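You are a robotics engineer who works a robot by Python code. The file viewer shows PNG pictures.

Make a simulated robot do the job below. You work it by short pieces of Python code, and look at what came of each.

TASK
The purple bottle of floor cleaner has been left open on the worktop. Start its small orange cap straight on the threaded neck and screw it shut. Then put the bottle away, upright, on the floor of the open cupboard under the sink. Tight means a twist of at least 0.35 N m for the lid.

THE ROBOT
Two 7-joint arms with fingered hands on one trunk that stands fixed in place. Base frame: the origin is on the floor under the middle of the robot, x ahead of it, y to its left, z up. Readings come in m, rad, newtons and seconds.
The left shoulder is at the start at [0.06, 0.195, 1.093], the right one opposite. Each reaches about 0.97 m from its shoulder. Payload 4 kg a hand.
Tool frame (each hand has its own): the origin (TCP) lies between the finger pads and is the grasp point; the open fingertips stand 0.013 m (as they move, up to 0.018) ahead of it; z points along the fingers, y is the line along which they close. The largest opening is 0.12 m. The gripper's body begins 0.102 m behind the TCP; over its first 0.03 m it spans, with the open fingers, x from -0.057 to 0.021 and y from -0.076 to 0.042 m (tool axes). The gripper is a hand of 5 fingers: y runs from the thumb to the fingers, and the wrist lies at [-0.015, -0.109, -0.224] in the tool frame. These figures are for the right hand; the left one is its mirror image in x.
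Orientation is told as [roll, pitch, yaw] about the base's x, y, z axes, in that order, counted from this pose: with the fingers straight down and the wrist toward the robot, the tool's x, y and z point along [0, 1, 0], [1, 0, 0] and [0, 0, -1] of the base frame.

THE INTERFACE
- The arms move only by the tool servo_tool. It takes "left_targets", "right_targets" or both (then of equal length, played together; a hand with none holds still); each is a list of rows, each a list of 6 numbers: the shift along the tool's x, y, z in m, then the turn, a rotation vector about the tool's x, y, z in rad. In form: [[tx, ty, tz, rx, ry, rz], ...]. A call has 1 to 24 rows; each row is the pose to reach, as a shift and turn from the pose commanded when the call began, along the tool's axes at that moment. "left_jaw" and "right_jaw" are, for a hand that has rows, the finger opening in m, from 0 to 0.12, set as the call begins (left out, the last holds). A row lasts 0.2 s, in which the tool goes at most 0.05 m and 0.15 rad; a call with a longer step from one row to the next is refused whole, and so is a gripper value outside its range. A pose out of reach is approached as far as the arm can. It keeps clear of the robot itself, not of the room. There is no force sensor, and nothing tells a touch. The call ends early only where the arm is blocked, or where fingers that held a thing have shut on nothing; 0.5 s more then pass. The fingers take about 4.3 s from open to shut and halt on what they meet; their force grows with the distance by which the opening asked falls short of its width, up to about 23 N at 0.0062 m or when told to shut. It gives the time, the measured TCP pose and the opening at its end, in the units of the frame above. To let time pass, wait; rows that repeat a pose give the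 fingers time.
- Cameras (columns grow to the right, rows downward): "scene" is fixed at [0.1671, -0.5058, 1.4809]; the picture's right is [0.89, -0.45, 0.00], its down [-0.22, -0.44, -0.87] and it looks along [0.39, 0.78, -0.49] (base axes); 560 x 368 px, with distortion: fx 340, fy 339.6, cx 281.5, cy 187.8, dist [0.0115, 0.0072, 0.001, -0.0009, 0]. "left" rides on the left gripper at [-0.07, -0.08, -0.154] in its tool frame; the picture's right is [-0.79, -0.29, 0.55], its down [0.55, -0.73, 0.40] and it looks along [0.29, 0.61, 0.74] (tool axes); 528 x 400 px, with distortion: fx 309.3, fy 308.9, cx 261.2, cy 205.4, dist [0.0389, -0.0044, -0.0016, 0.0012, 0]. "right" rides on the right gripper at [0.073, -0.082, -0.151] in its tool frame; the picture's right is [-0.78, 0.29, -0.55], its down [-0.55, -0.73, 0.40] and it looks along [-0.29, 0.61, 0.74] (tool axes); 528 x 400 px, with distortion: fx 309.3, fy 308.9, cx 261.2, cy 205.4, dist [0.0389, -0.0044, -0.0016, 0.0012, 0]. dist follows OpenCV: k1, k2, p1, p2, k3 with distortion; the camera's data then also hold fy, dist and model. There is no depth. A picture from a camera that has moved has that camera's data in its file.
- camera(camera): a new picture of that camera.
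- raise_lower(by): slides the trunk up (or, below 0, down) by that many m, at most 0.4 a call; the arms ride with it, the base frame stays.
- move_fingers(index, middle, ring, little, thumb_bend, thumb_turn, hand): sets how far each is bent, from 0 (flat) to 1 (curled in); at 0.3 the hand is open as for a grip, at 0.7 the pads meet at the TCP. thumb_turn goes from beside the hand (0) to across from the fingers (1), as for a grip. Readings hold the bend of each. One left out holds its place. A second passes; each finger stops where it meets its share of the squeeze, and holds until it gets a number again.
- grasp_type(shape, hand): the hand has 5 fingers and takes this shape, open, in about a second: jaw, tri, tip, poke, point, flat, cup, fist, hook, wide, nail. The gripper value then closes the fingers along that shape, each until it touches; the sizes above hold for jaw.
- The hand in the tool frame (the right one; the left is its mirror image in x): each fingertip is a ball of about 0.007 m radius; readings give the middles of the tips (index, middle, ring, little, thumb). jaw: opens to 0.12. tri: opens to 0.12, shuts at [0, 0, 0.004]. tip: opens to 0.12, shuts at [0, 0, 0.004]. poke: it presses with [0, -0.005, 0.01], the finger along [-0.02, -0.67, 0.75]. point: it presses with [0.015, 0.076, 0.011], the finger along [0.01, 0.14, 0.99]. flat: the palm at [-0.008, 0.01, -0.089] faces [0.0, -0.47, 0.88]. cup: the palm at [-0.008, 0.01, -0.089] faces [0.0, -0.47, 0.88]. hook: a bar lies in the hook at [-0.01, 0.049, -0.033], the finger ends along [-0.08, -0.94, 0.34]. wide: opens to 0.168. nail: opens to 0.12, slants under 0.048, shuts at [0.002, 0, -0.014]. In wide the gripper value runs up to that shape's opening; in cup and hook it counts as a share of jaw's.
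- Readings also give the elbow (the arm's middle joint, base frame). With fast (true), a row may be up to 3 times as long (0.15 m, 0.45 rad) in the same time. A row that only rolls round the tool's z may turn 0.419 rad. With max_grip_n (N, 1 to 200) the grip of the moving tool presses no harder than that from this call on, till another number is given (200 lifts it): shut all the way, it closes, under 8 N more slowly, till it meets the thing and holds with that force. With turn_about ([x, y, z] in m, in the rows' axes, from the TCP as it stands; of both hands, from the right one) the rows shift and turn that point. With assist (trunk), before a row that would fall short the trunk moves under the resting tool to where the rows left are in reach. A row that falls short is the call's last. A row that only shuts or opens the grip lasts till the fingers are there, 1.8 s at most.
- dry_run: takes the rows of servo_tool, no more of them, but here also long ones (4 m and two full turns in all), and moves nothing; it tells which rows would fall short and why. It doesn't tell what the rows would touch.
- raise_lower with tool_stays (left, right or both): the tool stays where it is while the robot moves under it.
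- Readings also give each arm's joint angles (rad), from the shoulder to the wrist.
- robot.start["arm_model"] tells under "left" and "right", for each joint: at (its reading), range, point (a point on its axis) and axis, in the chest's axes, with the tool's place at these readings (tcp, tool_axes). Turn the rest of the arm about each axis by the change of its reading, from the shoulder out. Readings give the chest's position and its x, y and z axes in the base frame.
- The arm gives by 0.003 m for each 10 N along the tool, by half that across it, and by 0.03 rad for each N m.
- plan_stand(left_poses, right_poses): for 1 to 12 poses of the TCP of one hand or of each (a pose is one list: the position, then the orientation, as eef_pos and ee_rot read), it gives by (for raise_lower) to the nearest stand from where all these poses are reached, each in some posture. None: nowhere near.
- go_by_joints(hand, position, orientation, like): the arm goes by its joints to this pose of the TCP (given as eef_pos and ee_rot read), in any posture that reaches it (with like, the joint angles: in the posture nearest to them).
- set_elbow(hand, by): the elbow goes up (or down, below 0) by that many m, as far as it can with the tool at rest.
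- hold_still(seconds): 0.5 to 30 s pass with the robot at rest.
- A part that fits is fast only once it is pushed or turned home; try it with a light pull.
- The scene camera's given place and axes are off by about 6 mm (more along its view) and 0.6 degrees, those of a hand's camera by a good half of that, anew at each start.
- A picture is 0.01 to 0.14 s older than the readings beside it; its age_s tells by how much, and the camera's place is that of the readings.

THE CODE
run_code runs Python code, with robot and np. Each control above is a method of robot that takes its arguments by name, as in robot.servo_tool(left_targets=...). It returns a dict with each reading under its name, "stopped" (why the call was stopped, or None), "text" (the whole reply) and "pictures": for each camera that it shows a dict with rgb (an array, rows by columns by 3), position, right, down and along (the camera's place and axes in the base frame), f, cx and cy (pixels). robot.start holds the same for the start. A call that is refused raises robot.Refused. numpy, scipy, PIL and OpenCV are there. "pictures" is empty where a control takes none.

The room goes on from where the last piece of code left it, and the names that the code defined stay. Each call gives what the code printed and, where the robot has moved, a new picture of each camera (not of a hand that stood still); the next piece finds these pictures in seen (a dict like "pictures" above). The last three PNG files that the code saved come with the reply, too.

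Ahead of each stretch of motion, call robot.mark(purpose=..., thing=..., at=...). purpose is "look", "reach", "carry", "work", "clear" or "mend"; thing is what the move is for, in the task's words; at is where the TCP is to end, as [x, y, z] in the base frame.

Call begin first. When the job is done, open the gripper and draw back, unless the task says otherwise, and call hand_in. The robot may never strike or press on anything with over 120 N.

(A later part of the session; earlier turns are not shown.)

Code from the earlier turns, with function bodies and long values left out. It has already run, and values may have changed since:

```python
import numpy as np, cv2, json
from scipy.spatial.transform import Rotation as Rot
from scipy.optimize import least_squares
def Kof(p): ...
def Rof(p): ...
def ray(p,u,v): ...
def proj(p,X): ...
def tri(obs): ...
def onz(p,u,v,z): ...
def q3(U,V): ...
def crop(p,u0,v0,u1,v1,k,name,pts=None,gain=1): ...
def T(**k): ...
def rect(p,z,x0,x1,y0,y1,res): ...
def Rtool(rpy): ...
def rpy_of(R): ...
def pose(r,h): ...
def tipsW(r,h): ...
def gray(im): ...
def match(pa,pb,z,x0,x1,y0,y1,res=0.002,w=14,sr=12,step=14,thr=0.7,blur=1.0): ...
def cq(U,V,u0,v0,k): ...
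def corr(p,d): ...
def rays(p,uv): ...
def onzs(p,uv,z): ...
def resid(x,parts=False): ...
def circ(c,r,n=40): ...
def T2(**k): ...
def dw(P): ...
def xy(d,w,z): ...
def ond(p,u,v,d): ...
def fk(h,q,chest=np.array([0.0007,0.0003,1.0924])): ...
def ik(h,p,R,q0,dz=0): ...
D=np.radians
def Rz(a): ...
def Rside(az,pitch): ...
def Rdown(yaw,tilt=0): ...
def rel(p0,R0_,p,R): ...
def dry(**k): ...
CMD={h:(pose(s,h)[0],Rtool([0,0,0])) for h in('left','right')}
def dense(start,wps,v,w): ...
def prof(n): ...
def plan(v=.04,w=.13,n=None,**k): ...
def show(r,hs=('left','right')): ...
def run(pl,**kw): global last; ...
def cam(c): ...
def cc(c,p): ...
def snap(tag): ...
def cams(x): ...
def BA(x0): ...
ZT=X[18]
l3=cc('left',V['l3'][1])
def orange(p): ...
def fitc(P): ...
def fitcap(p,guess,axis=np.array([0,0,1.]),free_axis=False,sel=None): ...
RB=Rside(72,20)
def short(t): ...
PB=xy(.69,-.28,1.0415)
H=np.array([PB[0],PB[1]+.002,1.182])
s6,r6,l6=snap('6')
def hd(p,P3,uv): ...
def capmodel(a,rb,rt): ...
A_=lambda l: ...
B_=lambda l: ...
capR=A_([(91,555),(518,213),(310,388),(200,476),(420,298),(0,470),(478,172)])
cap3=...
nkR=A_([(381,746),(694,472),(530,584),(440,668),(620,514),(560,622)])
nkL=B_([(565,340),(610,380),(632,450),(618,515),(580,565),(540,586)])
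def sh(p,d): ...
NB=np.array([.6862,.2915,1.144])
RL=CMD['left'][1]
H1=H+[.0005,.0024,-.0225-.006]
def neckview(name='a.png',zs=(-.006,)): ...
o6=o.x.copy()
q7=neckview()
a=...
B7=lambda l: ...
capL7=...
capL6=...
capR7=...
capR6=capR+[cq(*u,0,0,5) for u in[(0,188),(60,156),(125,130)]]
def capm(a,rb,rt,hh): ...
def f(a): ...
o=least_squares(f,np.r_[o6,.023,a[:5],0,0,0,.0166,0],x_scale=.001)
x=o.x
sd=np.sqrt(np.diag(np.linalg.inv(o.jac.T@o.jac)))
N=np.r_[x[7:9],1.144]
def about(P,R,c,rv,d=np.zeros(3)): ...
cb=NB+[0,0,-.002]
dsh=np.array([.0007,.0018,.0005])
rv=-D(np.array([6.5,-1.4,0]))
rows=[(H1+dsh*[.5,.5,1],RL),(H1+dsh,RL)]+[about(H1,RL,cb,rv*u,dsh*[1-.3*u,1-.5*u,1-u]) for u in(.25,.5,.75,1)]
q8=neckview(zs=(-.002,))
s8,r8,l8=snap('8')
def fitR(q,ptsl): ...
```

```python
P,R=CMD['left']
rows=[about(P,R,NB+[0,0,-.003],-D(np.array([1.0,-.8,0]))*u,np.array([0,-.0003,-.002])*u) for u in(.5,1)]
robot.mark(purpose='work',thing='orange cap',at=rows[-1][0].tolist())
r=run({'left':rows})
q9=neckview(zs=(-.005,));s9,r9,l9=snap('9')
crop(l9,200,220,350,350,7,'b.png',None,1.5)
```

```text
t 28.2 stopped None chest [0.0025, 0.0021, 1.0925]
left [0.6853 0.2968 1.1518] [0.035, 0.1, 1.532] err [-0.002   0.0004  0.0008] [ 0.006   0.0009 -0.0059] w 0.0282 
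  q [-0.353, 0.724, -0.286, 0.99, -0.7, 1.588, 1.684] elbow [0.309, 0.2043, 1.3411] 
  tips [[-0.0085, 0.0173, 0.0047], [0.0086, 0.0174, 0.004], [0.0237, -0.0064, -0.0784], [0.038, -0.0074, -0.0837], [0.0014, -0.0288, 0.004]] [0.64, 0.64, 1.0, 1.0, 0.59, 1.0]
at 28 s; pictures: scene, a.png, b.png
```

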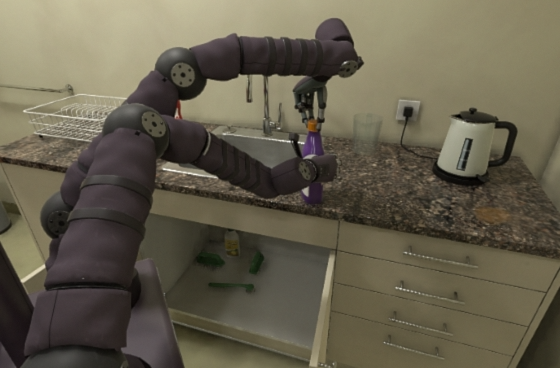

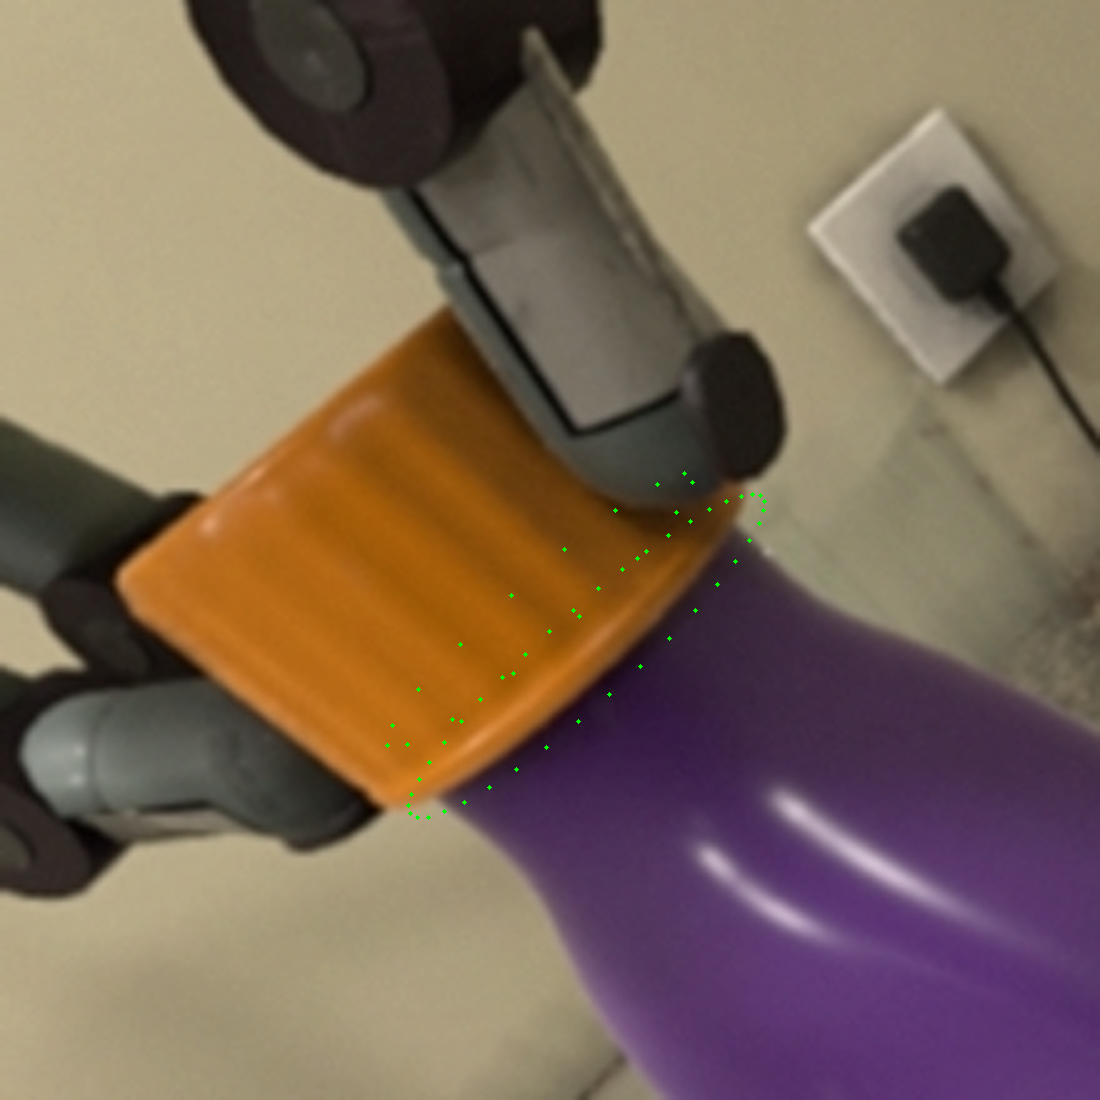

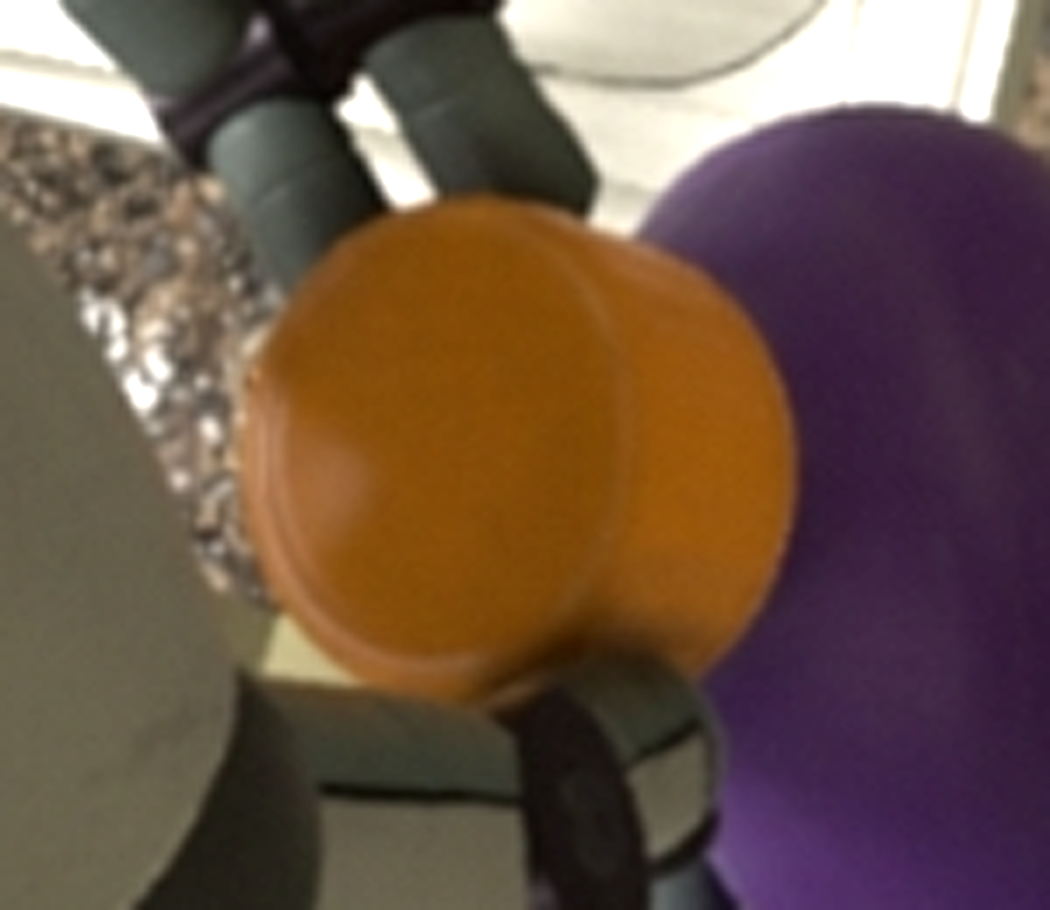

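```python
def turn(deg,c,dz,w=.14):
    P,R=CMD['left'];n=int(np.ceil(abs(D(deg))/w+2.1))
    return [about(P,R,c,[0,0,-D(deg)*u],np.array([0,0,dz*u])) for u in prof(n)]
AXC=np.array([.687,.2912,1.15])
rows=turn(150,AXC,-.0006);t=dry(left=rows);print(len(rows),short(t))
if t.startswith('every'):
    robot.mark(purpose='work',thing='orange cap',at=rows[-1][0].tolist())
    r=run({'left':rows})
    q10=neckview(zs=(-.0033,));s10,r10,l10=snap('10')
    crop(l10,200,220,350,350,7,'b.png',None,1.5)
```

```text
21 every row is in reach
t 33.1 stopped None chest [0.0026, 0.0026, 1.0925]
left [0.6879 0.2855 1.151 ] [0.034, 0.105, -1.081] err [-0.0014 -0.001   0.0006] [-0.0008 -0.0005 -0.0008] w 0.0285 
  q [0.216, 0.649, 0.492, 0.852, -0.211, 1.408, -0.993] elbow [0.2978, 0.3136, 1.3243] 
  tips [[-0.0077, 0.0162, 0.003], [0.0077, 0.0157, 0.0041], [0.0237, -0.0064, -0.0784], [0.038, -0.0074, -0.0837], [0.0012, -0.0299, 0.0039]] [0.64, 0.64, 1.0, 1.0, 0.58, 1.0]
at 33 s; pictures: scene, left, a.png, b.png
```

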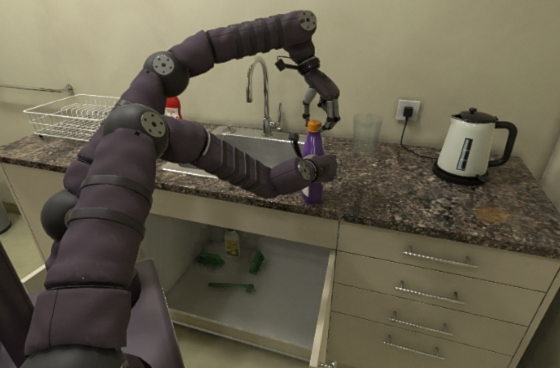

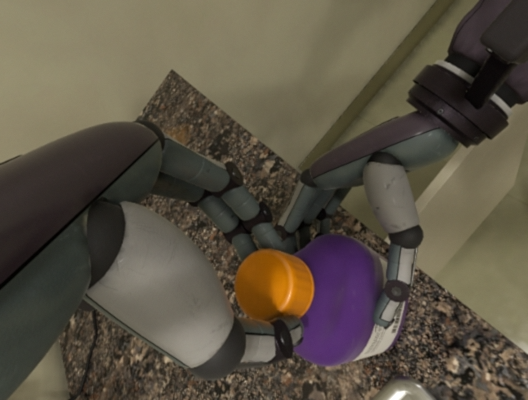

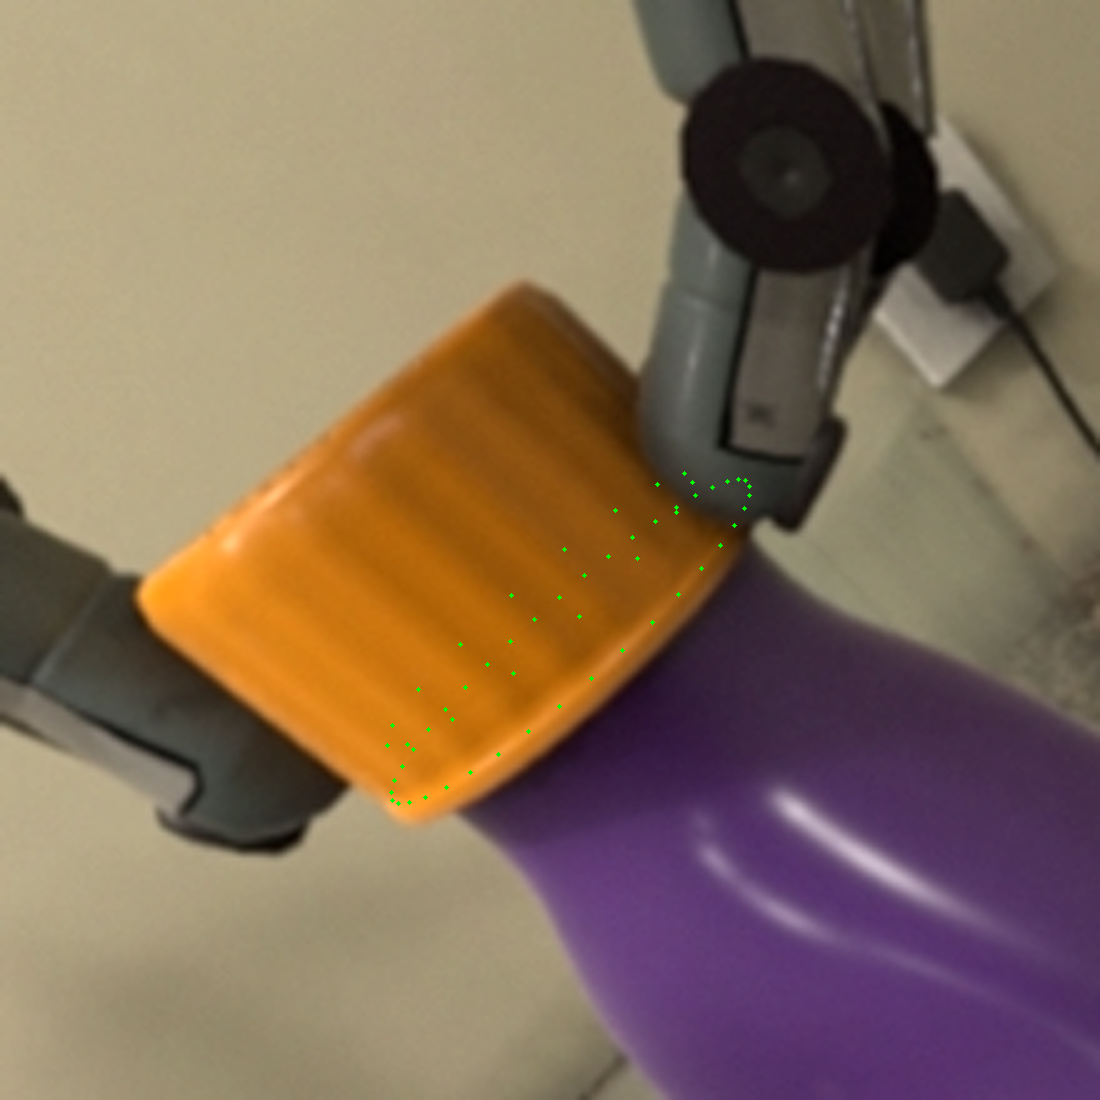

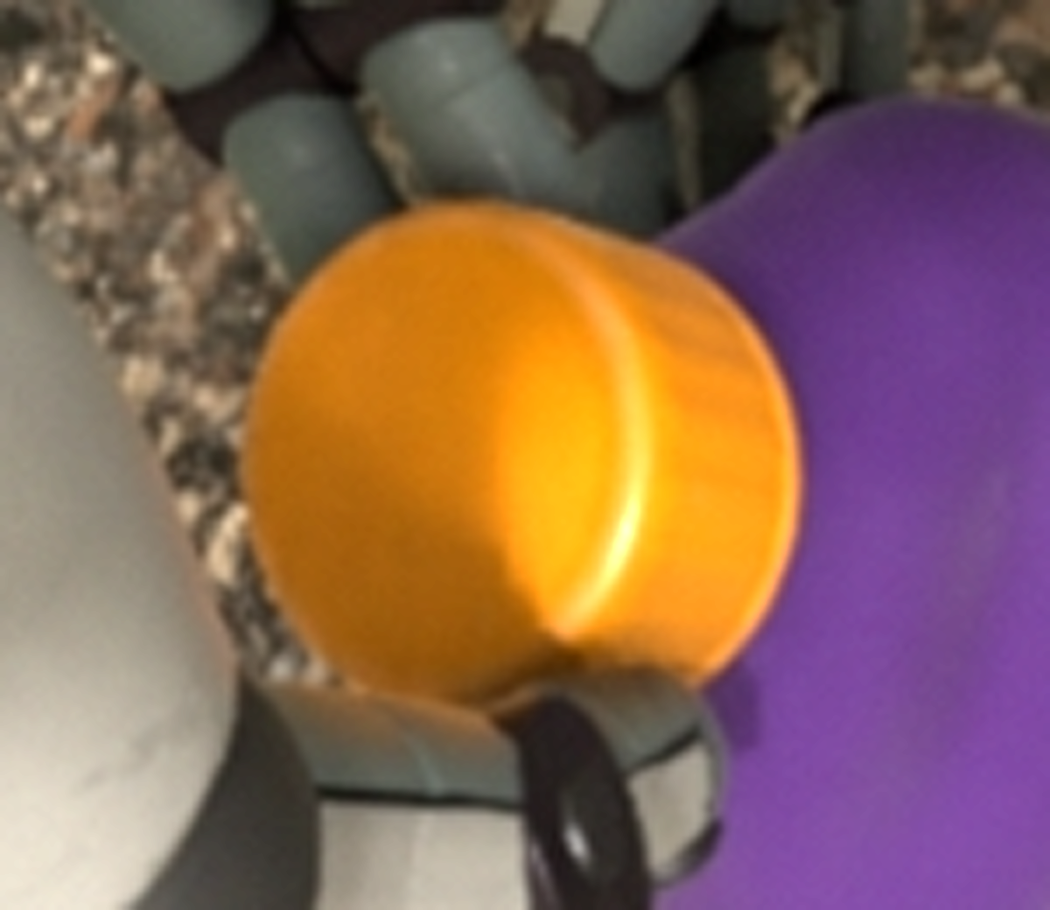

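```python
a10=fitR(q10,[(410,824),(460,810),(540,757),(620,690),(700,607),(750,535),(137,595),(180,550),(280,465),(400,370),(522,280),(200,675),(385,810),(620,360)])
P,R=CMD['left'];y0=np.degrees(rpy_of(R))[2];print(y0)
G=np.array([.6872,.2925,1.155])
def blend(A,B,u): return (A[0]+(B[0]-A[0])*u,Rot.from_rotvec(Rot.from_matrix(B[1]@A[1].T).as_rotvec()*u).as_matrix()@A[1])
mid=(G,Rdown(y0+16))
rows=[(P,R)]+[blend((P,R),mid,u) for u in(.22,.58,1)]+[(G,Rdown(y0+16+(88-y0-16)*u)) for u in np.cumsum([.7,1,1,1,1,1,1,1,.85,.55,.25])/9.35]
t=dry(left=rows);print(short(t))
if t.startswith('every'):
    robot.mark(purpose='reach',thing='orange cap',at=G.tolist())
    r=run({'left':rows},left_jaw=0.058)
    q11=neckview(zs=(-.005,));s11,r11,l11=snap('11')
    crop(l11,200,220,350,370,6,'b.png',None,1.5)
```

```text
[-0.0033 -0.002  -0.0046] [-0.9018  0.8632] [0.0003 0.0003 0.0001 0.0057 0.0063] [-2.8  0.4  1.8  2.4  1.5 -1.  -0.9  1.7  2.4  0.7 -1.4  0.8 -1.4 -2.2]
-61.88908383906206
every row is in reach
t 37.2 stopped None chest [0.0027, 0.0022, 1.0929]
left [0.6863 0.2925 1.1554] [-0.002, 0.002, 1.54] err [-0.0009  0.      0.0004] [-0.0021 -0.0019  0.0041] w 0.0578 
  q [-0.401, 0.698, -0.298, 1.093, -0.791, 1.552, 1.782] elbow [0.2996, 0.1957, 1.3541] 
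  tips [[-0.0085, 0.036, 0.005], [0.0078, 0.0354, 0.0042], [0.024, -0.0097, -0.0659], [0.0371, -0.0113, -0.0739], [0.0001, -0.0371, 0.0039]] [0.51, 0.5, 0.95, 0.96, 0.5, 1.0]
at 37 s; pictures: scene, left, a.png, b.png
```

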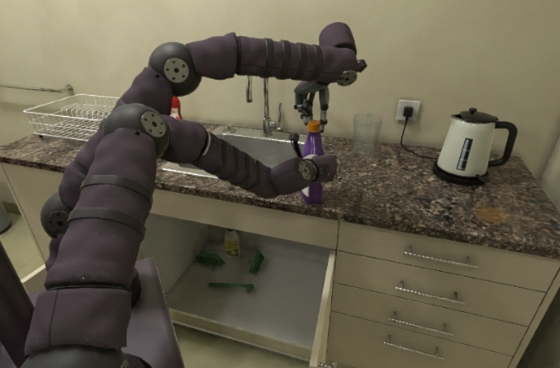

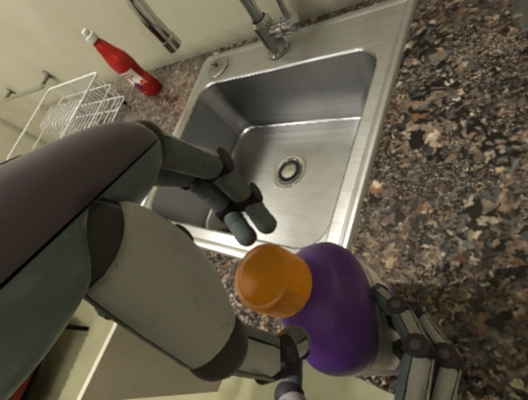

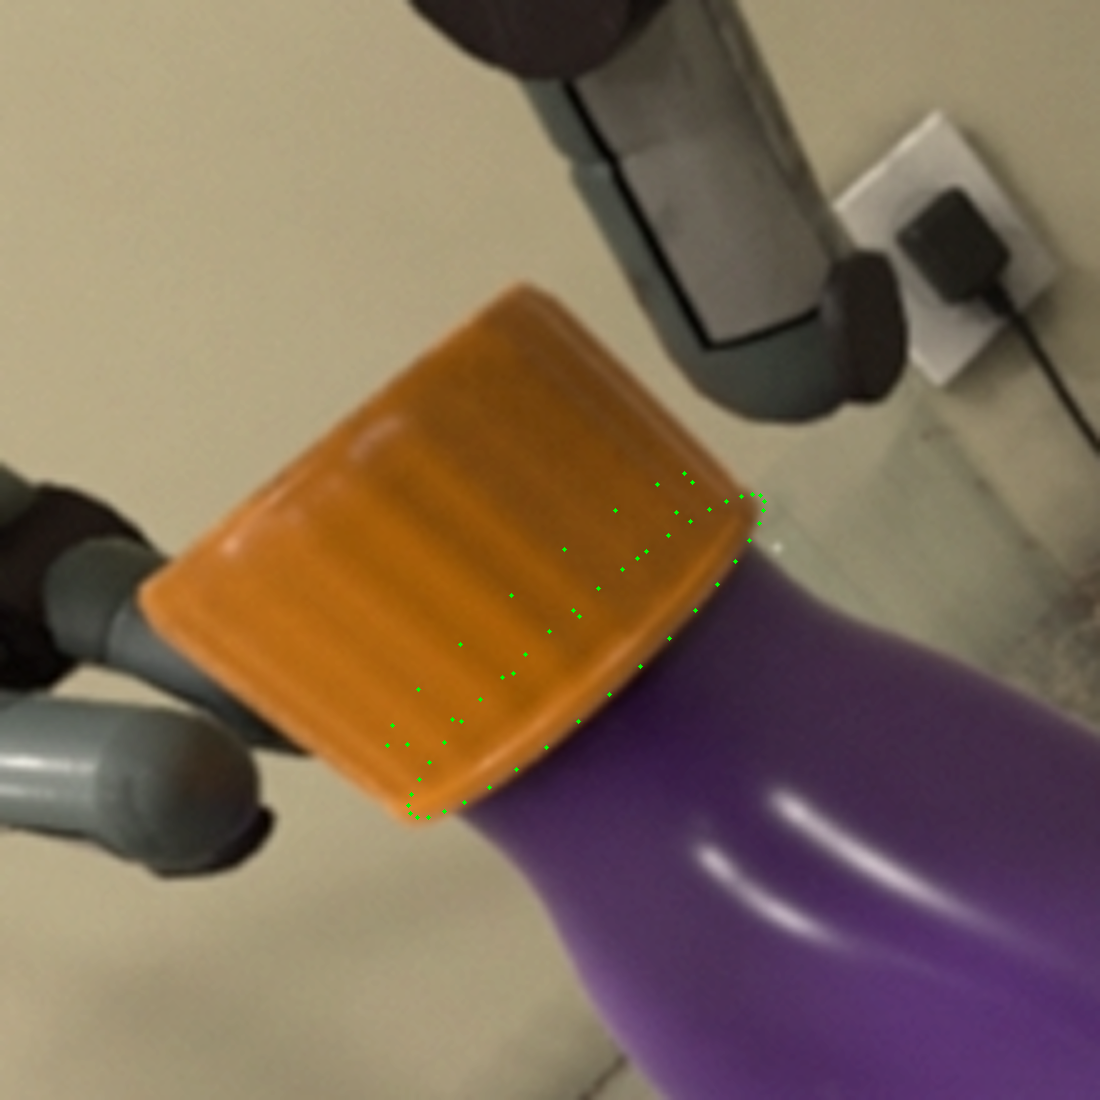

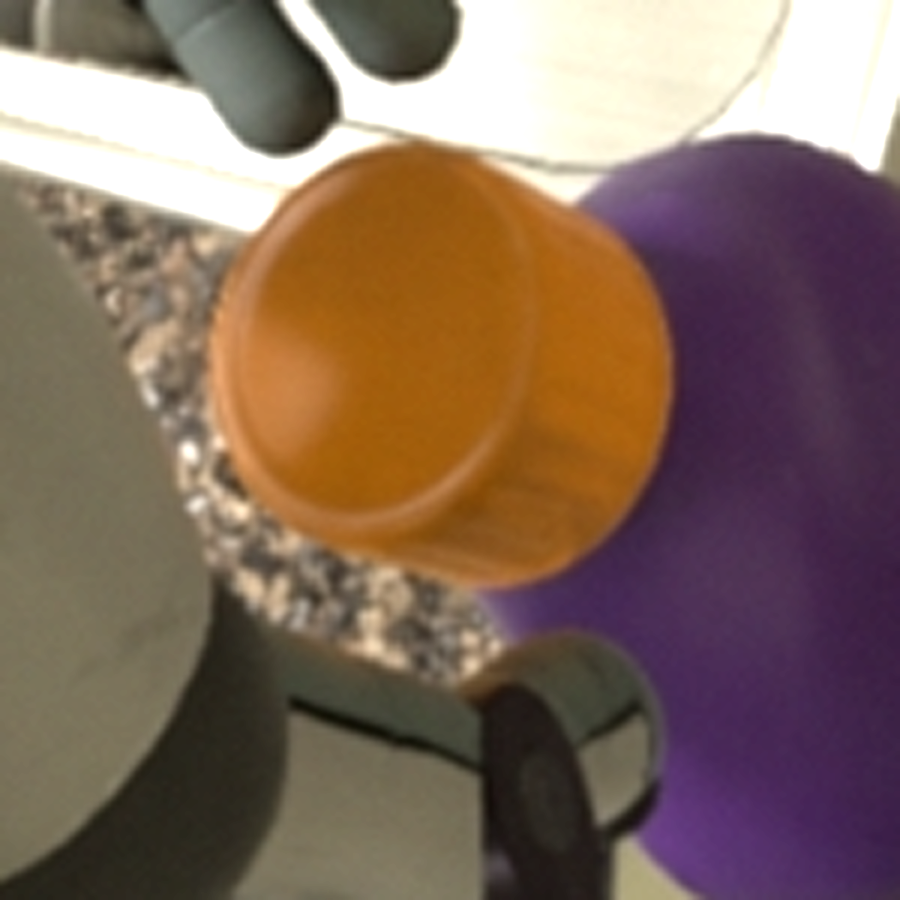

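```python
G=G+[-.0008,0,-.0005]
robot.mark(purpose='work',thing='orange cap',at=G.tolist())
r=run({'left':[(G,CMD['left'][1])]*2},left_jaw=0.0);rdA=last
qA=neckview('c.png',zs=(-.005,))
AXC=np.array([.6866,.2915,1.15])
r=run({'left':turn(135,AXC,-.0015)});show(last,['right'])
q12=neckview(zs=(-.0065,));s12,r12,l12=snap('12')
crop(l12,200,220,350,370,6,'b.png',None,1.5)
```

```text
t 39.4 stopped None chest [0.0028, 0.0022, 1.0929]
left [0.6861 0.2924 1.155 ] [0.0, 0.0, 1.538] err [-0.0003 -0.0001  0.0005] [0.     0.     0.0021] w 0.0287 
  q [-0.403, 0.698, -0.298, 1.096, -0.792, 1.55, 1.782] elbow [0.2996, 0.1957, 1.3541] 
  tips [[-0.0083, 0.0202, 0.0045], [0.0098, 0.0208, 0.0049], [0.024, -0.0073, -0.0762], [0.0373, -0.0085, -0.0818], [0.0005, -0.0254, 0.005]] [0.61, 0.61, 1.0, 1.0, 0.6, 1.0]
t 44.1 stopped None chest [0.0025, 0.0026, 1.0929]
left [0.6866 0.2911 1.1534] [-0.001, 0.0, -0.801] err [-0.0008  0.0002  0.0004] [-0.0007  0.0007  0.0193] w 0.0288 
  q [0.265, 0.515, 0.426, 1.061, -0.108, 1.155, -0.798] elbow [0.2594, 0.3303, 1.3545] 
  tips [[-0.008, 0.0206, 0.0046], [0.0097, 0.019, 0.0036], [0.0244, -0.0044, -0.0779], [0.0384, -0.0074, -0.084], [-0.0058, -0.0256, 0.0039]] [0.61, 0.62, 1.0, 1.0, 0.6, 0.99]
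t 44.1 stopped None chest [0.0025, 0.0026, 1.0929]
right [0.6853 0.2884 1.0454] [1.214, -0.004, -0.332] err [-0.0006 -0.0015  0.0039] [-0.0086 -0.0013 -0.0179] w 0.0509 
  q [-1.255, 1.262, -0.834, 1.607, -0.012, -0.517, 1.927] elbow [0.1928, 0.0763, 1.2816] 
  tips [[0.0056, 0.033, 0.0036], [-0.0113, 0.035, 0.0054], [-0.0269, 0.0332, 0.0], [-0.0445, 0.0303, -0.0149], [0.0005, -0.0371, 0.0039]] [0.53, 0.52, 0.53, 0.57, 0.53, 1.0]
at 44 s; pictures: scene, left, c.png, a.png, b.png
```

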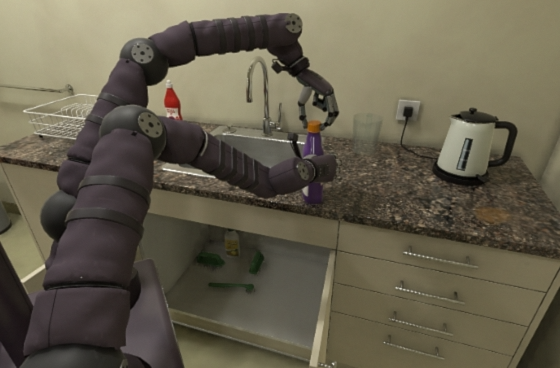

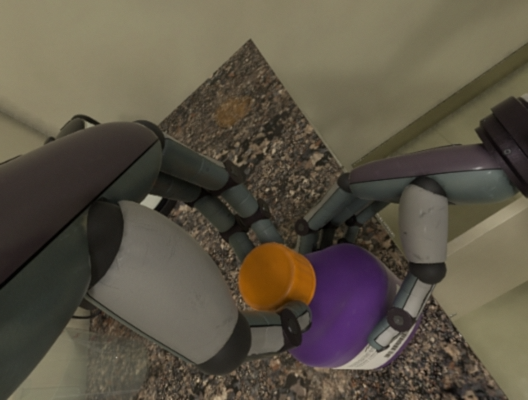

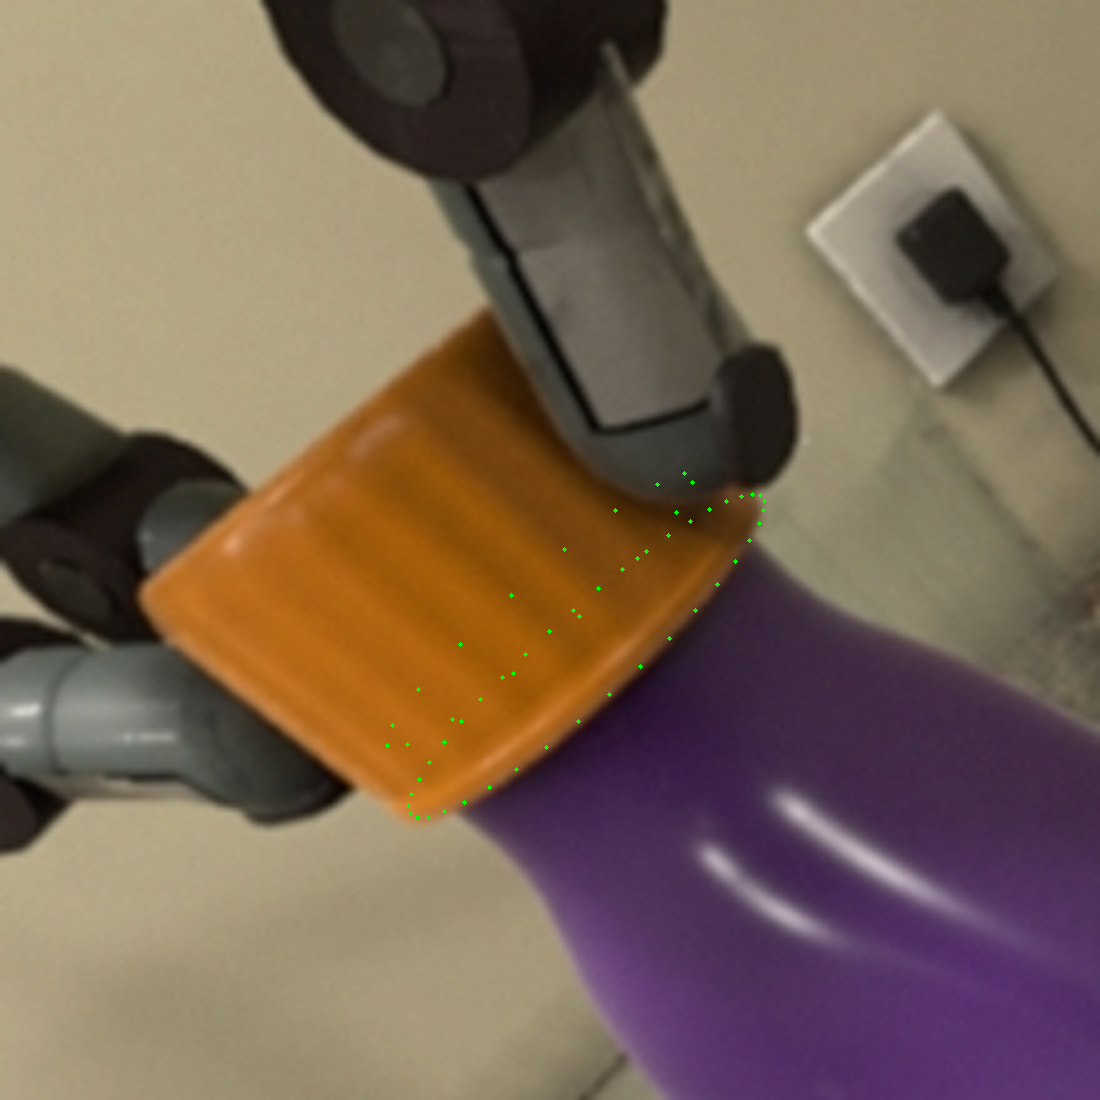

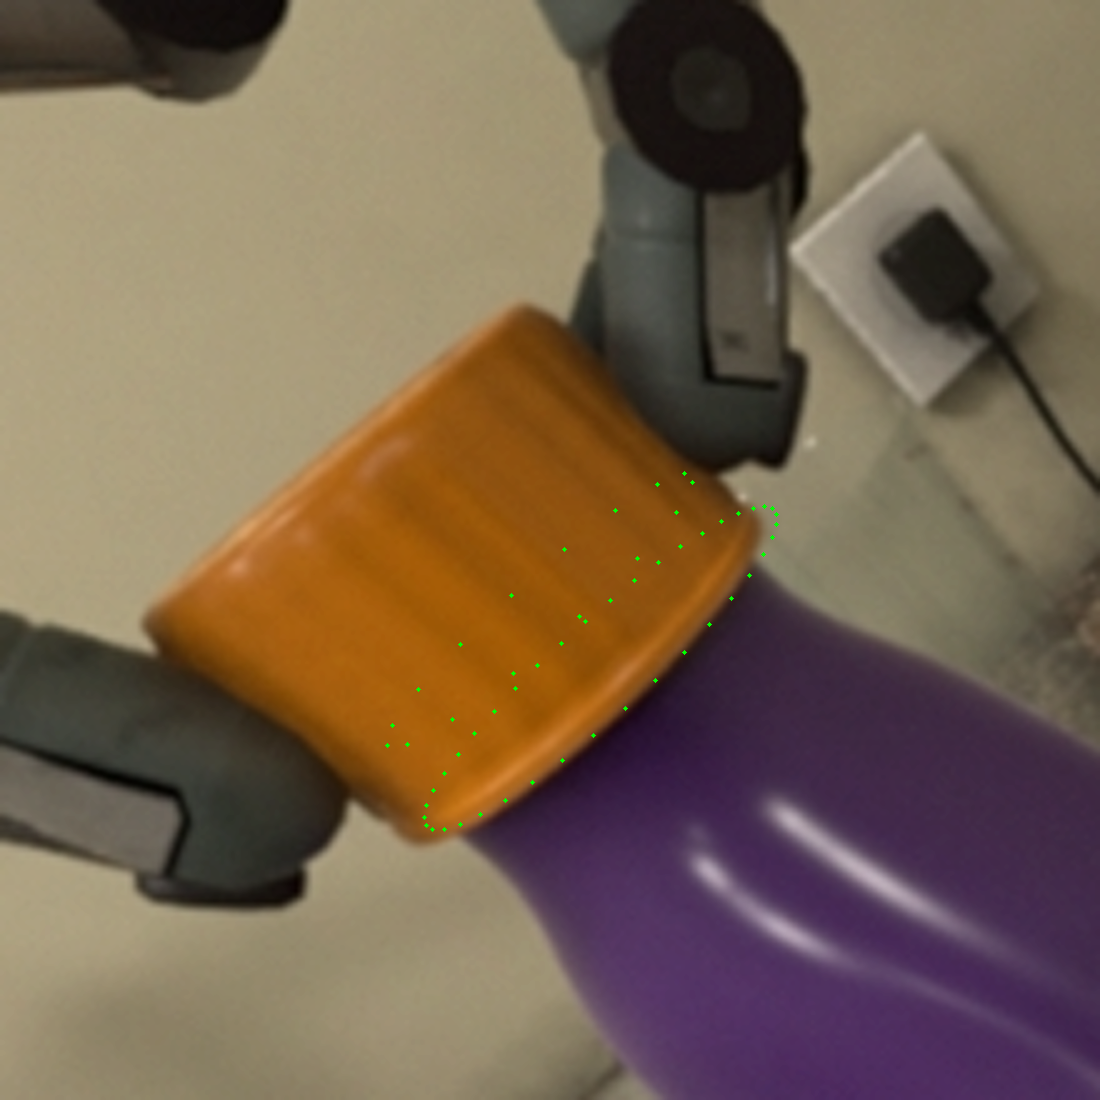

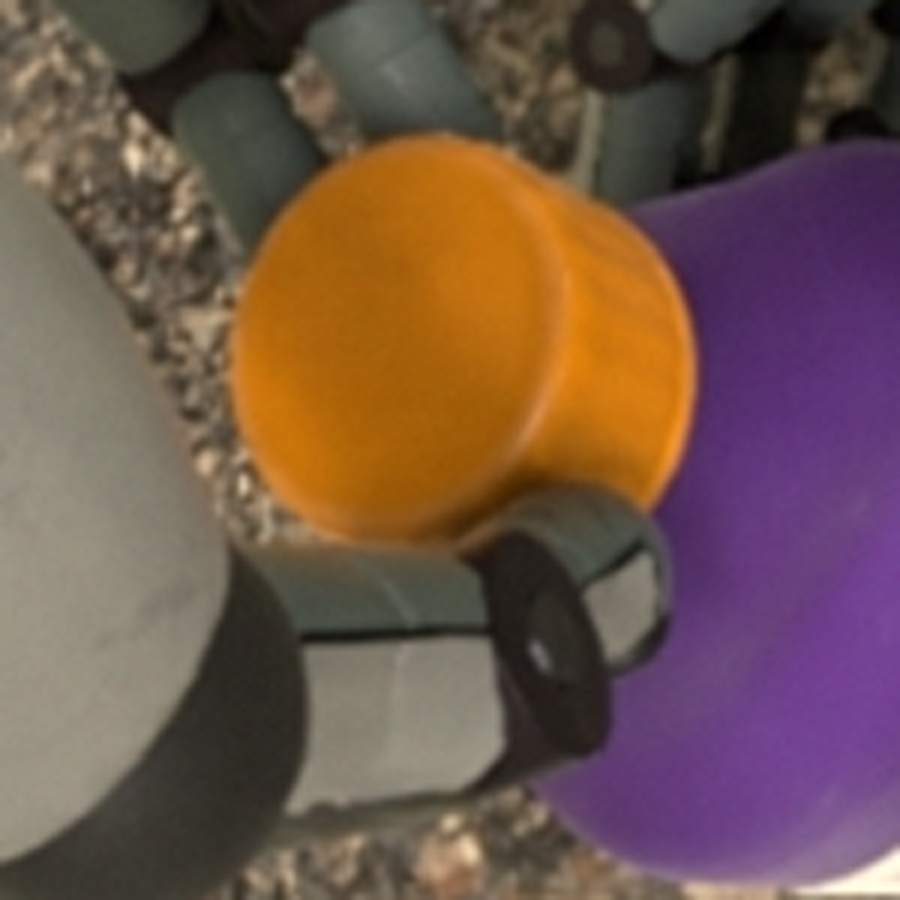

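```python
P,R=CMD['left']
PK=np.array([.36,.40,1.38])
pL=[(P,R)]+plan(left=[(P+[0,0,.05],R),(np.array([.58,.33,1.30]),Rdown(-30)),(PK,Rdown(0))])['left']
print(len(pL),short(dry(left=pL)))
PO=xy(.52,-.15,.88);RO=Rside(72,20)
pr=plan(v=.032,right=[(PB+[-.003,-.003,.028],RB),(xy(.60,-.24,1.075),RB),(xy(.525,-.19,1.02),RO),(PO,RO)])['right']
for a in pr: print(dw(a[0]))
wr=[CMD['right']]*3+pr[::2]+[(PO,RO),(xy(.7,-.15,.86),RO),(xy(.8,-.15,.84),RO),(xy(.8,-.15,.81),RO),(xy(.81,-.15,.80),RO),(xy(.82,-.15,.80),RO)]
wl=[pL[4],pL[9]]+[pL[-1]]*(len(wr)-2)
print(len(pr),len(wr),short(dry(left=wl,right=wr)))
q=np.array(last['right_joint angles'])
for p_,R_ in wr:
    q,e,J=ik('right',p_,R_,q);print(dw(p_),q.round(2),dw(J[3]).round(2),J[5].round(2))
```

```text
15 every row is in reach
[ 0.6891 -0.2802  1.0542]
[ 0.6767 -0.2772  1.0716]
[ 0.6475 -0.2644  1.0739]
[ 0.6189 -0.2504  1.0748]
[ 0.5911 -0.2347  1.074 ]
[ 0.5657 -0.2188  1.0633]
[ 0.5434 -0.2041  1.0459]
[ 0.5261 -0.191   1.0226]
[ 0.5175 -0.1806  0.9937]
[ 0.5134 -0.1711  0.9635]
[ 0.5131 -0.1625  0.9328]
[ 0.5155 -0.1559  0.9063]
[ 0.5183 -0.1519  0.8888]
[ 0.52 -0.15  0.88]
14 16 every row is in reach
[ 0.69   -0.28    1.0415] [-1.23  1.27 -0.82  1.59 -0.04 -0.53  1.93] [ 0.19 -0.09  1.28] [0.52 0.12 1.1 ]
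[ 0.69   -0.28    1.0415] [-1.23  1.27 -0.82  1.59 -0.04 -0.53  1.93] [ 0.19 -0.09  1.28] [0.52 0.12 1.1 ]
[ 0.69   -0.28    1.0415] [-1.23  1.27 -0.82  1.59 -0.04 -0.53  1.93] [ 0.19 -0.09  1.28] [0.52 0.12 1.1 ]
[ 0.6891 -0.2802  1.0542] [-1.23  1.24 -0.82  1.6  -0.05 -0.51  1.94] [ 0.19 -0.09  1.28] [0.52 0.12 1.12]
[ 0.6475 -0.2644  1.0739] [-1.34  1.15 -0.85  1.77 -0.04 -0.55  1.91] [ 0.16 -0.07  1.32] [0.48 0.1  1.14]
[ 0.5911 -0.2347  1.074 ] [-1.49  1.08 -0.88  1.99  0.04 -0.62  1.88] [ 0.12 -0.04  1.34] [0.41 0.08 1.14]
[ 0.5434 -0.2041  1.0459] [-1.6   1.1  -0.87  2.15  0.16 -0.72  1.86] [ 0.1  -0.01  1.33] [0.36 0.07 1.11]
[ 0.5175 -0.1806  0.9937] [-1.64  1.21 -0.78  2.21  0.29 -0.83  1.86] [0.11 0.02 1.3 ] [0.32 0.07 1.06]
[ 0.5131 -0.1625  0.9328] [-1.62  1.36 -0.68  2.16  0.42 -0.91  1.86] [0.13 0.04 1.26] [0.31 0.08 1.  ]
[ 0.5183 -0.1519  0.8888] [-1.6   1.47 -0.62  2.08  0.5  -0.94  1.85] [0.15 0.04 1.22] [0.3  0.09 0.95]
[ 0.52 -0.15  0.88] [-1.59  1.49 -0.61  2.06  0.51 -0.95  1.84] [0.15 0.05 1.21] [0.3  0.09 0.94]
[ 0.7  -0.15  0.86] [-1.37  1.71 -0.74  1.34  0.58 -0.54  1.68] [ 0.21 -0.01  1.14] [0.43 0.22 0.92]
[ 0.8  -0.15  0.84] [-1.01  1.82 -0.62  0.6   1.19 -0.27  0.73] [ 0.25 -0.11  1.08] [0.5  0.29 0.9 ]
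[ 0.8  -0.15  0.81] [-0.96  1.89 -0.59  0.49  1.24 -0.28  0.64] [ 0.25 -0.12  1.05] [0.5  0.29 0.87]
[ 0.81 -0.15  0.8 ] [-0.84  1.95 -0.44  0.28  1.41 -0.26  0.25] [ 0.25 -0.15  1.02] [0.51 0.3  0.86]
[ 0.82 -0.15  0.8 ] [-0.74  2.03 -0.56  0.05  1.97 -0.22 -0.25] [ 0.24 -0.18  0.98] [0.51 0.3  0.86]
at 44 s; pictures: scene
```

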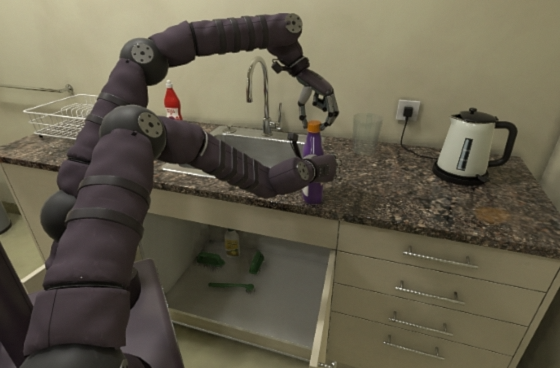

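```python
robot.mark(purpose='clear',thing='orange cap',at=PK.tolist())
r=run({'left':pL},left_jaw=0.065);show(last,['right'])
q13=neckview(zs=(-.0063,))
```

```text
t 48.5 stopped None chest [0.0007, 0.0019, 1.0922]
left [0.3599 0.3999 1.3799] [-0.003, 0.002, -0.001] err [-0.0001 -0.0001 -0.0001] [-0.003  0.002 -0.001] w 0.0648 
  q [0.375, -0.393, 0.276, 1.443, -0.122, 1.393, -0.222] elbow [-0.0318, 0.2662, 1.4277] 
  tips [[-0.0079, 0.0402, 0.0054], [0.009, 0.0386, 0.0056], [0.0239, -0.0102, -0.0661], [0.0377, -0.0116, -0.0729], [-0.0009, -0.0397, 0.0041]] [0.48, 0.48, 0.95, 0.96, 0.48, 1.0]
t 48.5 stopped None chest [0.0007, 0.0019, 1.0922]
right [0.6851 0.2906 1.0438] [1.216, 0.002, -0.312] err [-0.0008  0.0007  0.0023] [-0.0048  0.0037  0.0022] w 0.0506 
  q [-1.234, 1.251, -0.817, 1.606, -0.049, -0.527, 1.932] elbow [0.1978, 0.0695, 1.282] 
  tips [[0.0063, 0.0339, 0.0058], [-0.0106, 0.0351, 0.0047], [-0.0269, 0.0344, 0.0008], [-0.0432, 0.0319, -0.0162], [-0.0001, -0.0355, 0.0037]] [0.52, 0.51, 0.52, 0.57, 0.53, 1.0]
at 48 s; pictures: scene, left, a.png
```

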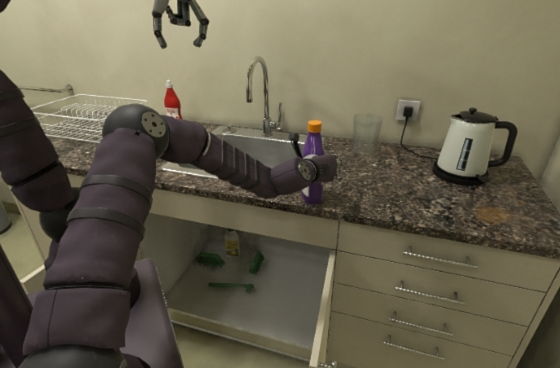

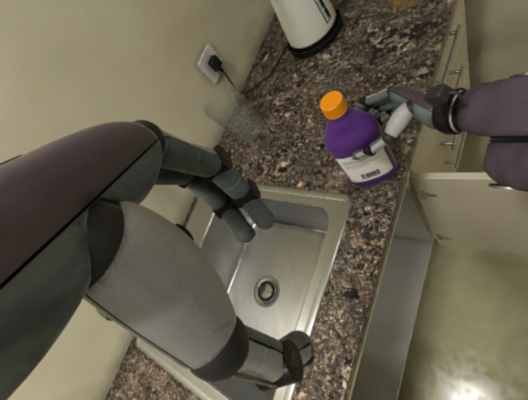

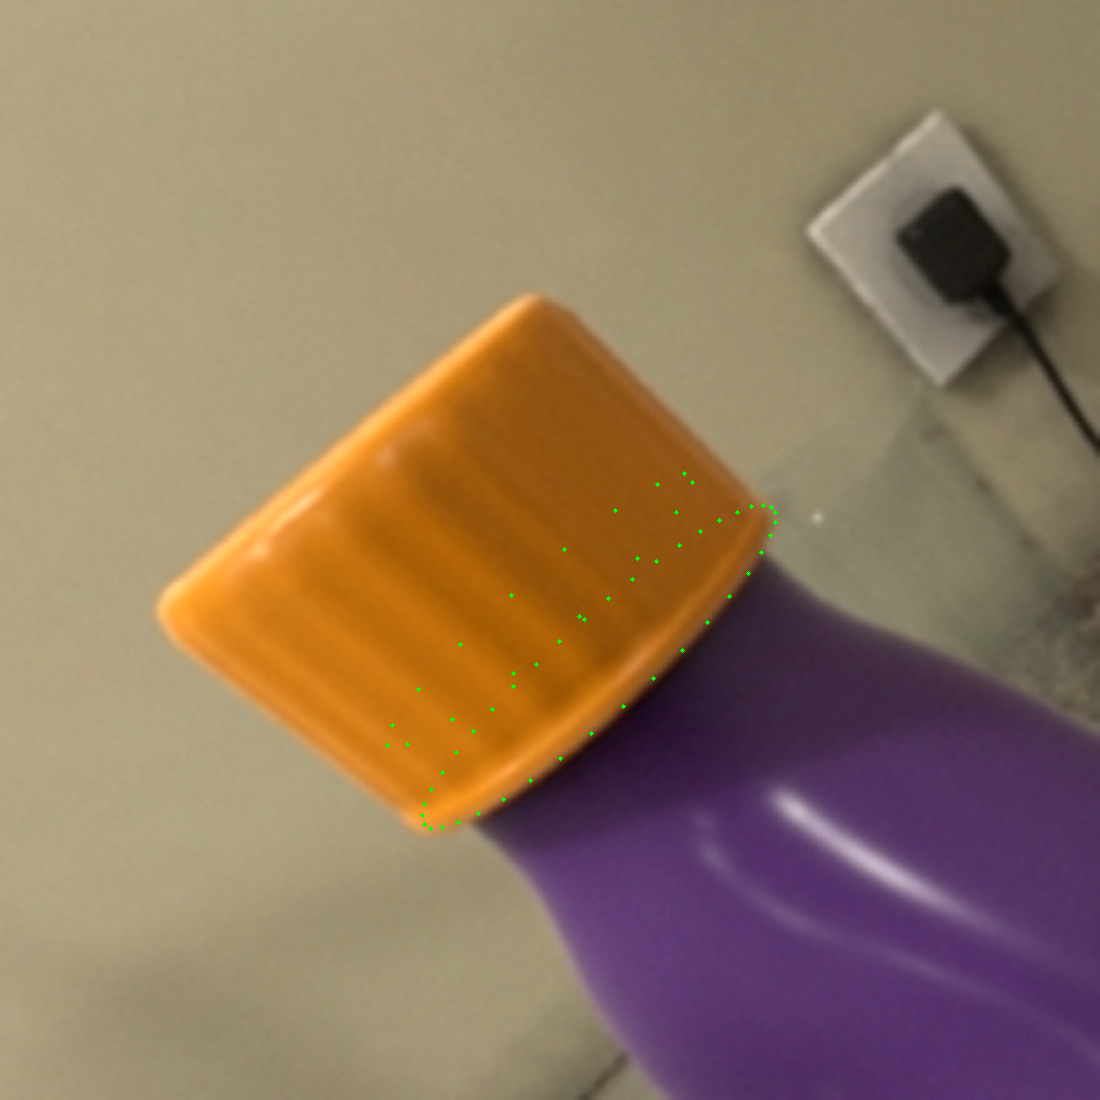

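```python
PF=xy(.80,-.15,.171+.132)
robot.mark(purpose='carry',thing='purple bottle of floor cleaner',at=PF.tolist())
r=run({'right':pr})
def trunk(by):
    global last
    z0=last['trunk travel left (down, up)'][0];last=robot.raise_lower(by=by);dz=z0-last['trunk travel left (down, up)'][0]
    for h in CMD: CMD[h]=(CMD[h][0]+[0,0,dz],CMD[h][1])
    print(dz,last['trunk travel left (down, up)']);show(last)
if not r['stopped'] and r['right_width']>.045: trunk(-.2)
```

```text
t 52.1 stopped None chest [0.0003, 0.0021, 1.0922]
right [0.4733 0.2615 0.8839] [1.221, 0.002, -0.312] err [-0.0005 -0.0001  0.0039] [-0.0001  0.0021  0.0022] w 0.0505 
  q [-1.473, 1.368, -0.511, 2.077, 0.504, -1.0, 1.669] elbow [0.1129, 0.1202, 1.2461] 
  tips [[0.0063, 0.0339, 0.0058], [-0.0106, 0.0351, 0.0047], [-0.028, 0.0347, 0.0004], [-0.0433, 0.0302, -0.0154], [-0.0001, -0.0355, 0.0037]] [0.52, 0.51, 0.53, 0.57, 0.53, 1.0]
-0.2 [-0.315, 0.275]
t 55.3 stopped None chest [0.001, 0.0013, 0.8924]
left [0.3587 0.3994 1.1795] [-0.003, 0.002, -0.003] err [-0.0013 -0.0006 -0.0005] [-0.003  0.002 -0.003] w 0.0648 
  q [0.382, -0.391, 0.279, 1.442, -0.119, 1.395, -0.225] elbow [-0.029, 0.2648, 1.2279] 
  tips [[-0.0079, 0.0402, 0.0054], [0.009, 0.0386, 0.0056], [0.0239, -0.0102, -0.0661], [0.0377, -0.0116, -0.0729], [-0.0009, -0.0397, 0.0041]] [0.48, 0.48, 0.95, 0.96, 0.48, 1.0]
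right [0.4734 0.2616 0.6835] [1.221, 0.002, -0.312] err [-0.0004 -0.      0.0035] [-0.0001  0.0021  0.0022] w 0.0508 
  q [-1.473, 1.367, -0.513, 2.075, 0.504, -0.997, 1.669] elbow [0.1148, 0.1211, 1.0467] 
  tips [[0.0063, 0.0339, 0.0058], [-0.0106, 0.0351, 0.0047], [-0.028, 0.0347, 0.0004], [-0.0433, 0.0302, -0.0154], [-0.0001, -0.0355, 0.0037]] [0.52, 0.51, 0.53, 0.57, 0.53, 1.0]
at 55 s; pictures: scene, right, left
```

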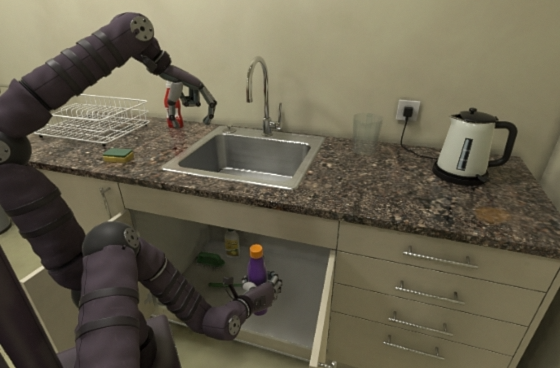

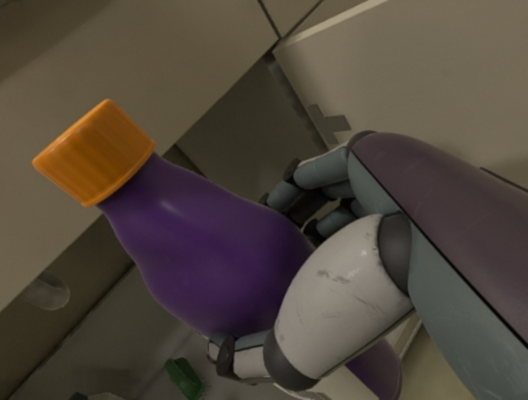

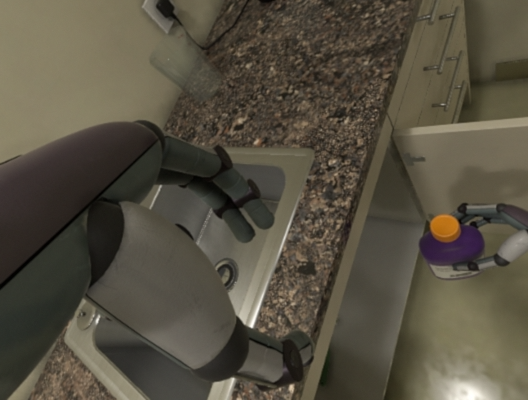

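```python
trunk(-.31)
s14,r14,l14=snap('14')
edge=np.array([xy(.685,w,.171) for w in np.arange(-.36,.45,.03)]+[xy(d,-.357,.171) for d in np.arange(.7,1.2,.04)])
for nm,c in (('a.png',l14),('b.png',r14)): crop(c,0,0,528,400,2,nm,proj(c,np.vstack([edge,circ(xy(.8,-.15,.171),.05,16)])),1.8)
pf=plan(v=.03,right=[(xy(.70,-.15,.35),RO),(PF+[-.004,-.004,.025],RO),(PF+[0,0,.005],RO)])['right']
print(short(dry(right=pf+[(PF-[0,0,.004],RO)])))
```

```text
-0.31 [-0.005, 0.585]
t 59.7 stopped None chest [0.0002, 0.0006, 0.5836]
left [0.3581 0.3989 0.8707] [-0.003, 0.004, -0.003] err [-0.0019 -0.0011  0.0007] [-0.003  0.004 -0.003] w 0.0648 
  q [0.387, -0.389, 0.283, 1.438, -0.117, 1.396, -0.227] elbow [-0.0299, 0.2665, 0.9203] 
  tips [[-0.0079, 0.0402, 0.0054], [0.009, 0.0386, 0.0056], [0.0239, -0.0102, -0.0661], [0.0377, -0.0116, -0.0729], [-0.0009, -0.0397, 0.0041]] [0.48, 0.48, 0.95, 0.96, 0.48, 1.0]
right [0.475  0.2609 0.3736] [1.221, 0.002, -0.312] err [ 0.0012 -0.0007  0.0036] [-0.0001  0.0021  0.0022] w 0.051 
  q [-1.473, 1.368, -0.513, 2.073, 0.503, -0.995, 1.67] elbow [0.1125, 0.1217, 0.7391] 
  tips [[0.0063, 0.0339, 0.0058], [-0.0106, 0.0351, 0.0047], [-0.0271, 0.0336, 0.0004], [-0.0433, 0.0302, -0.0154], [-0.0001, -0.0355, 0.0037]] [0.52, 0.51, 0.52, 0.57, 0.53, 1.0]
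every row is in reach
at 60 s; pictures: scene, right, left, a.png, b.png
```

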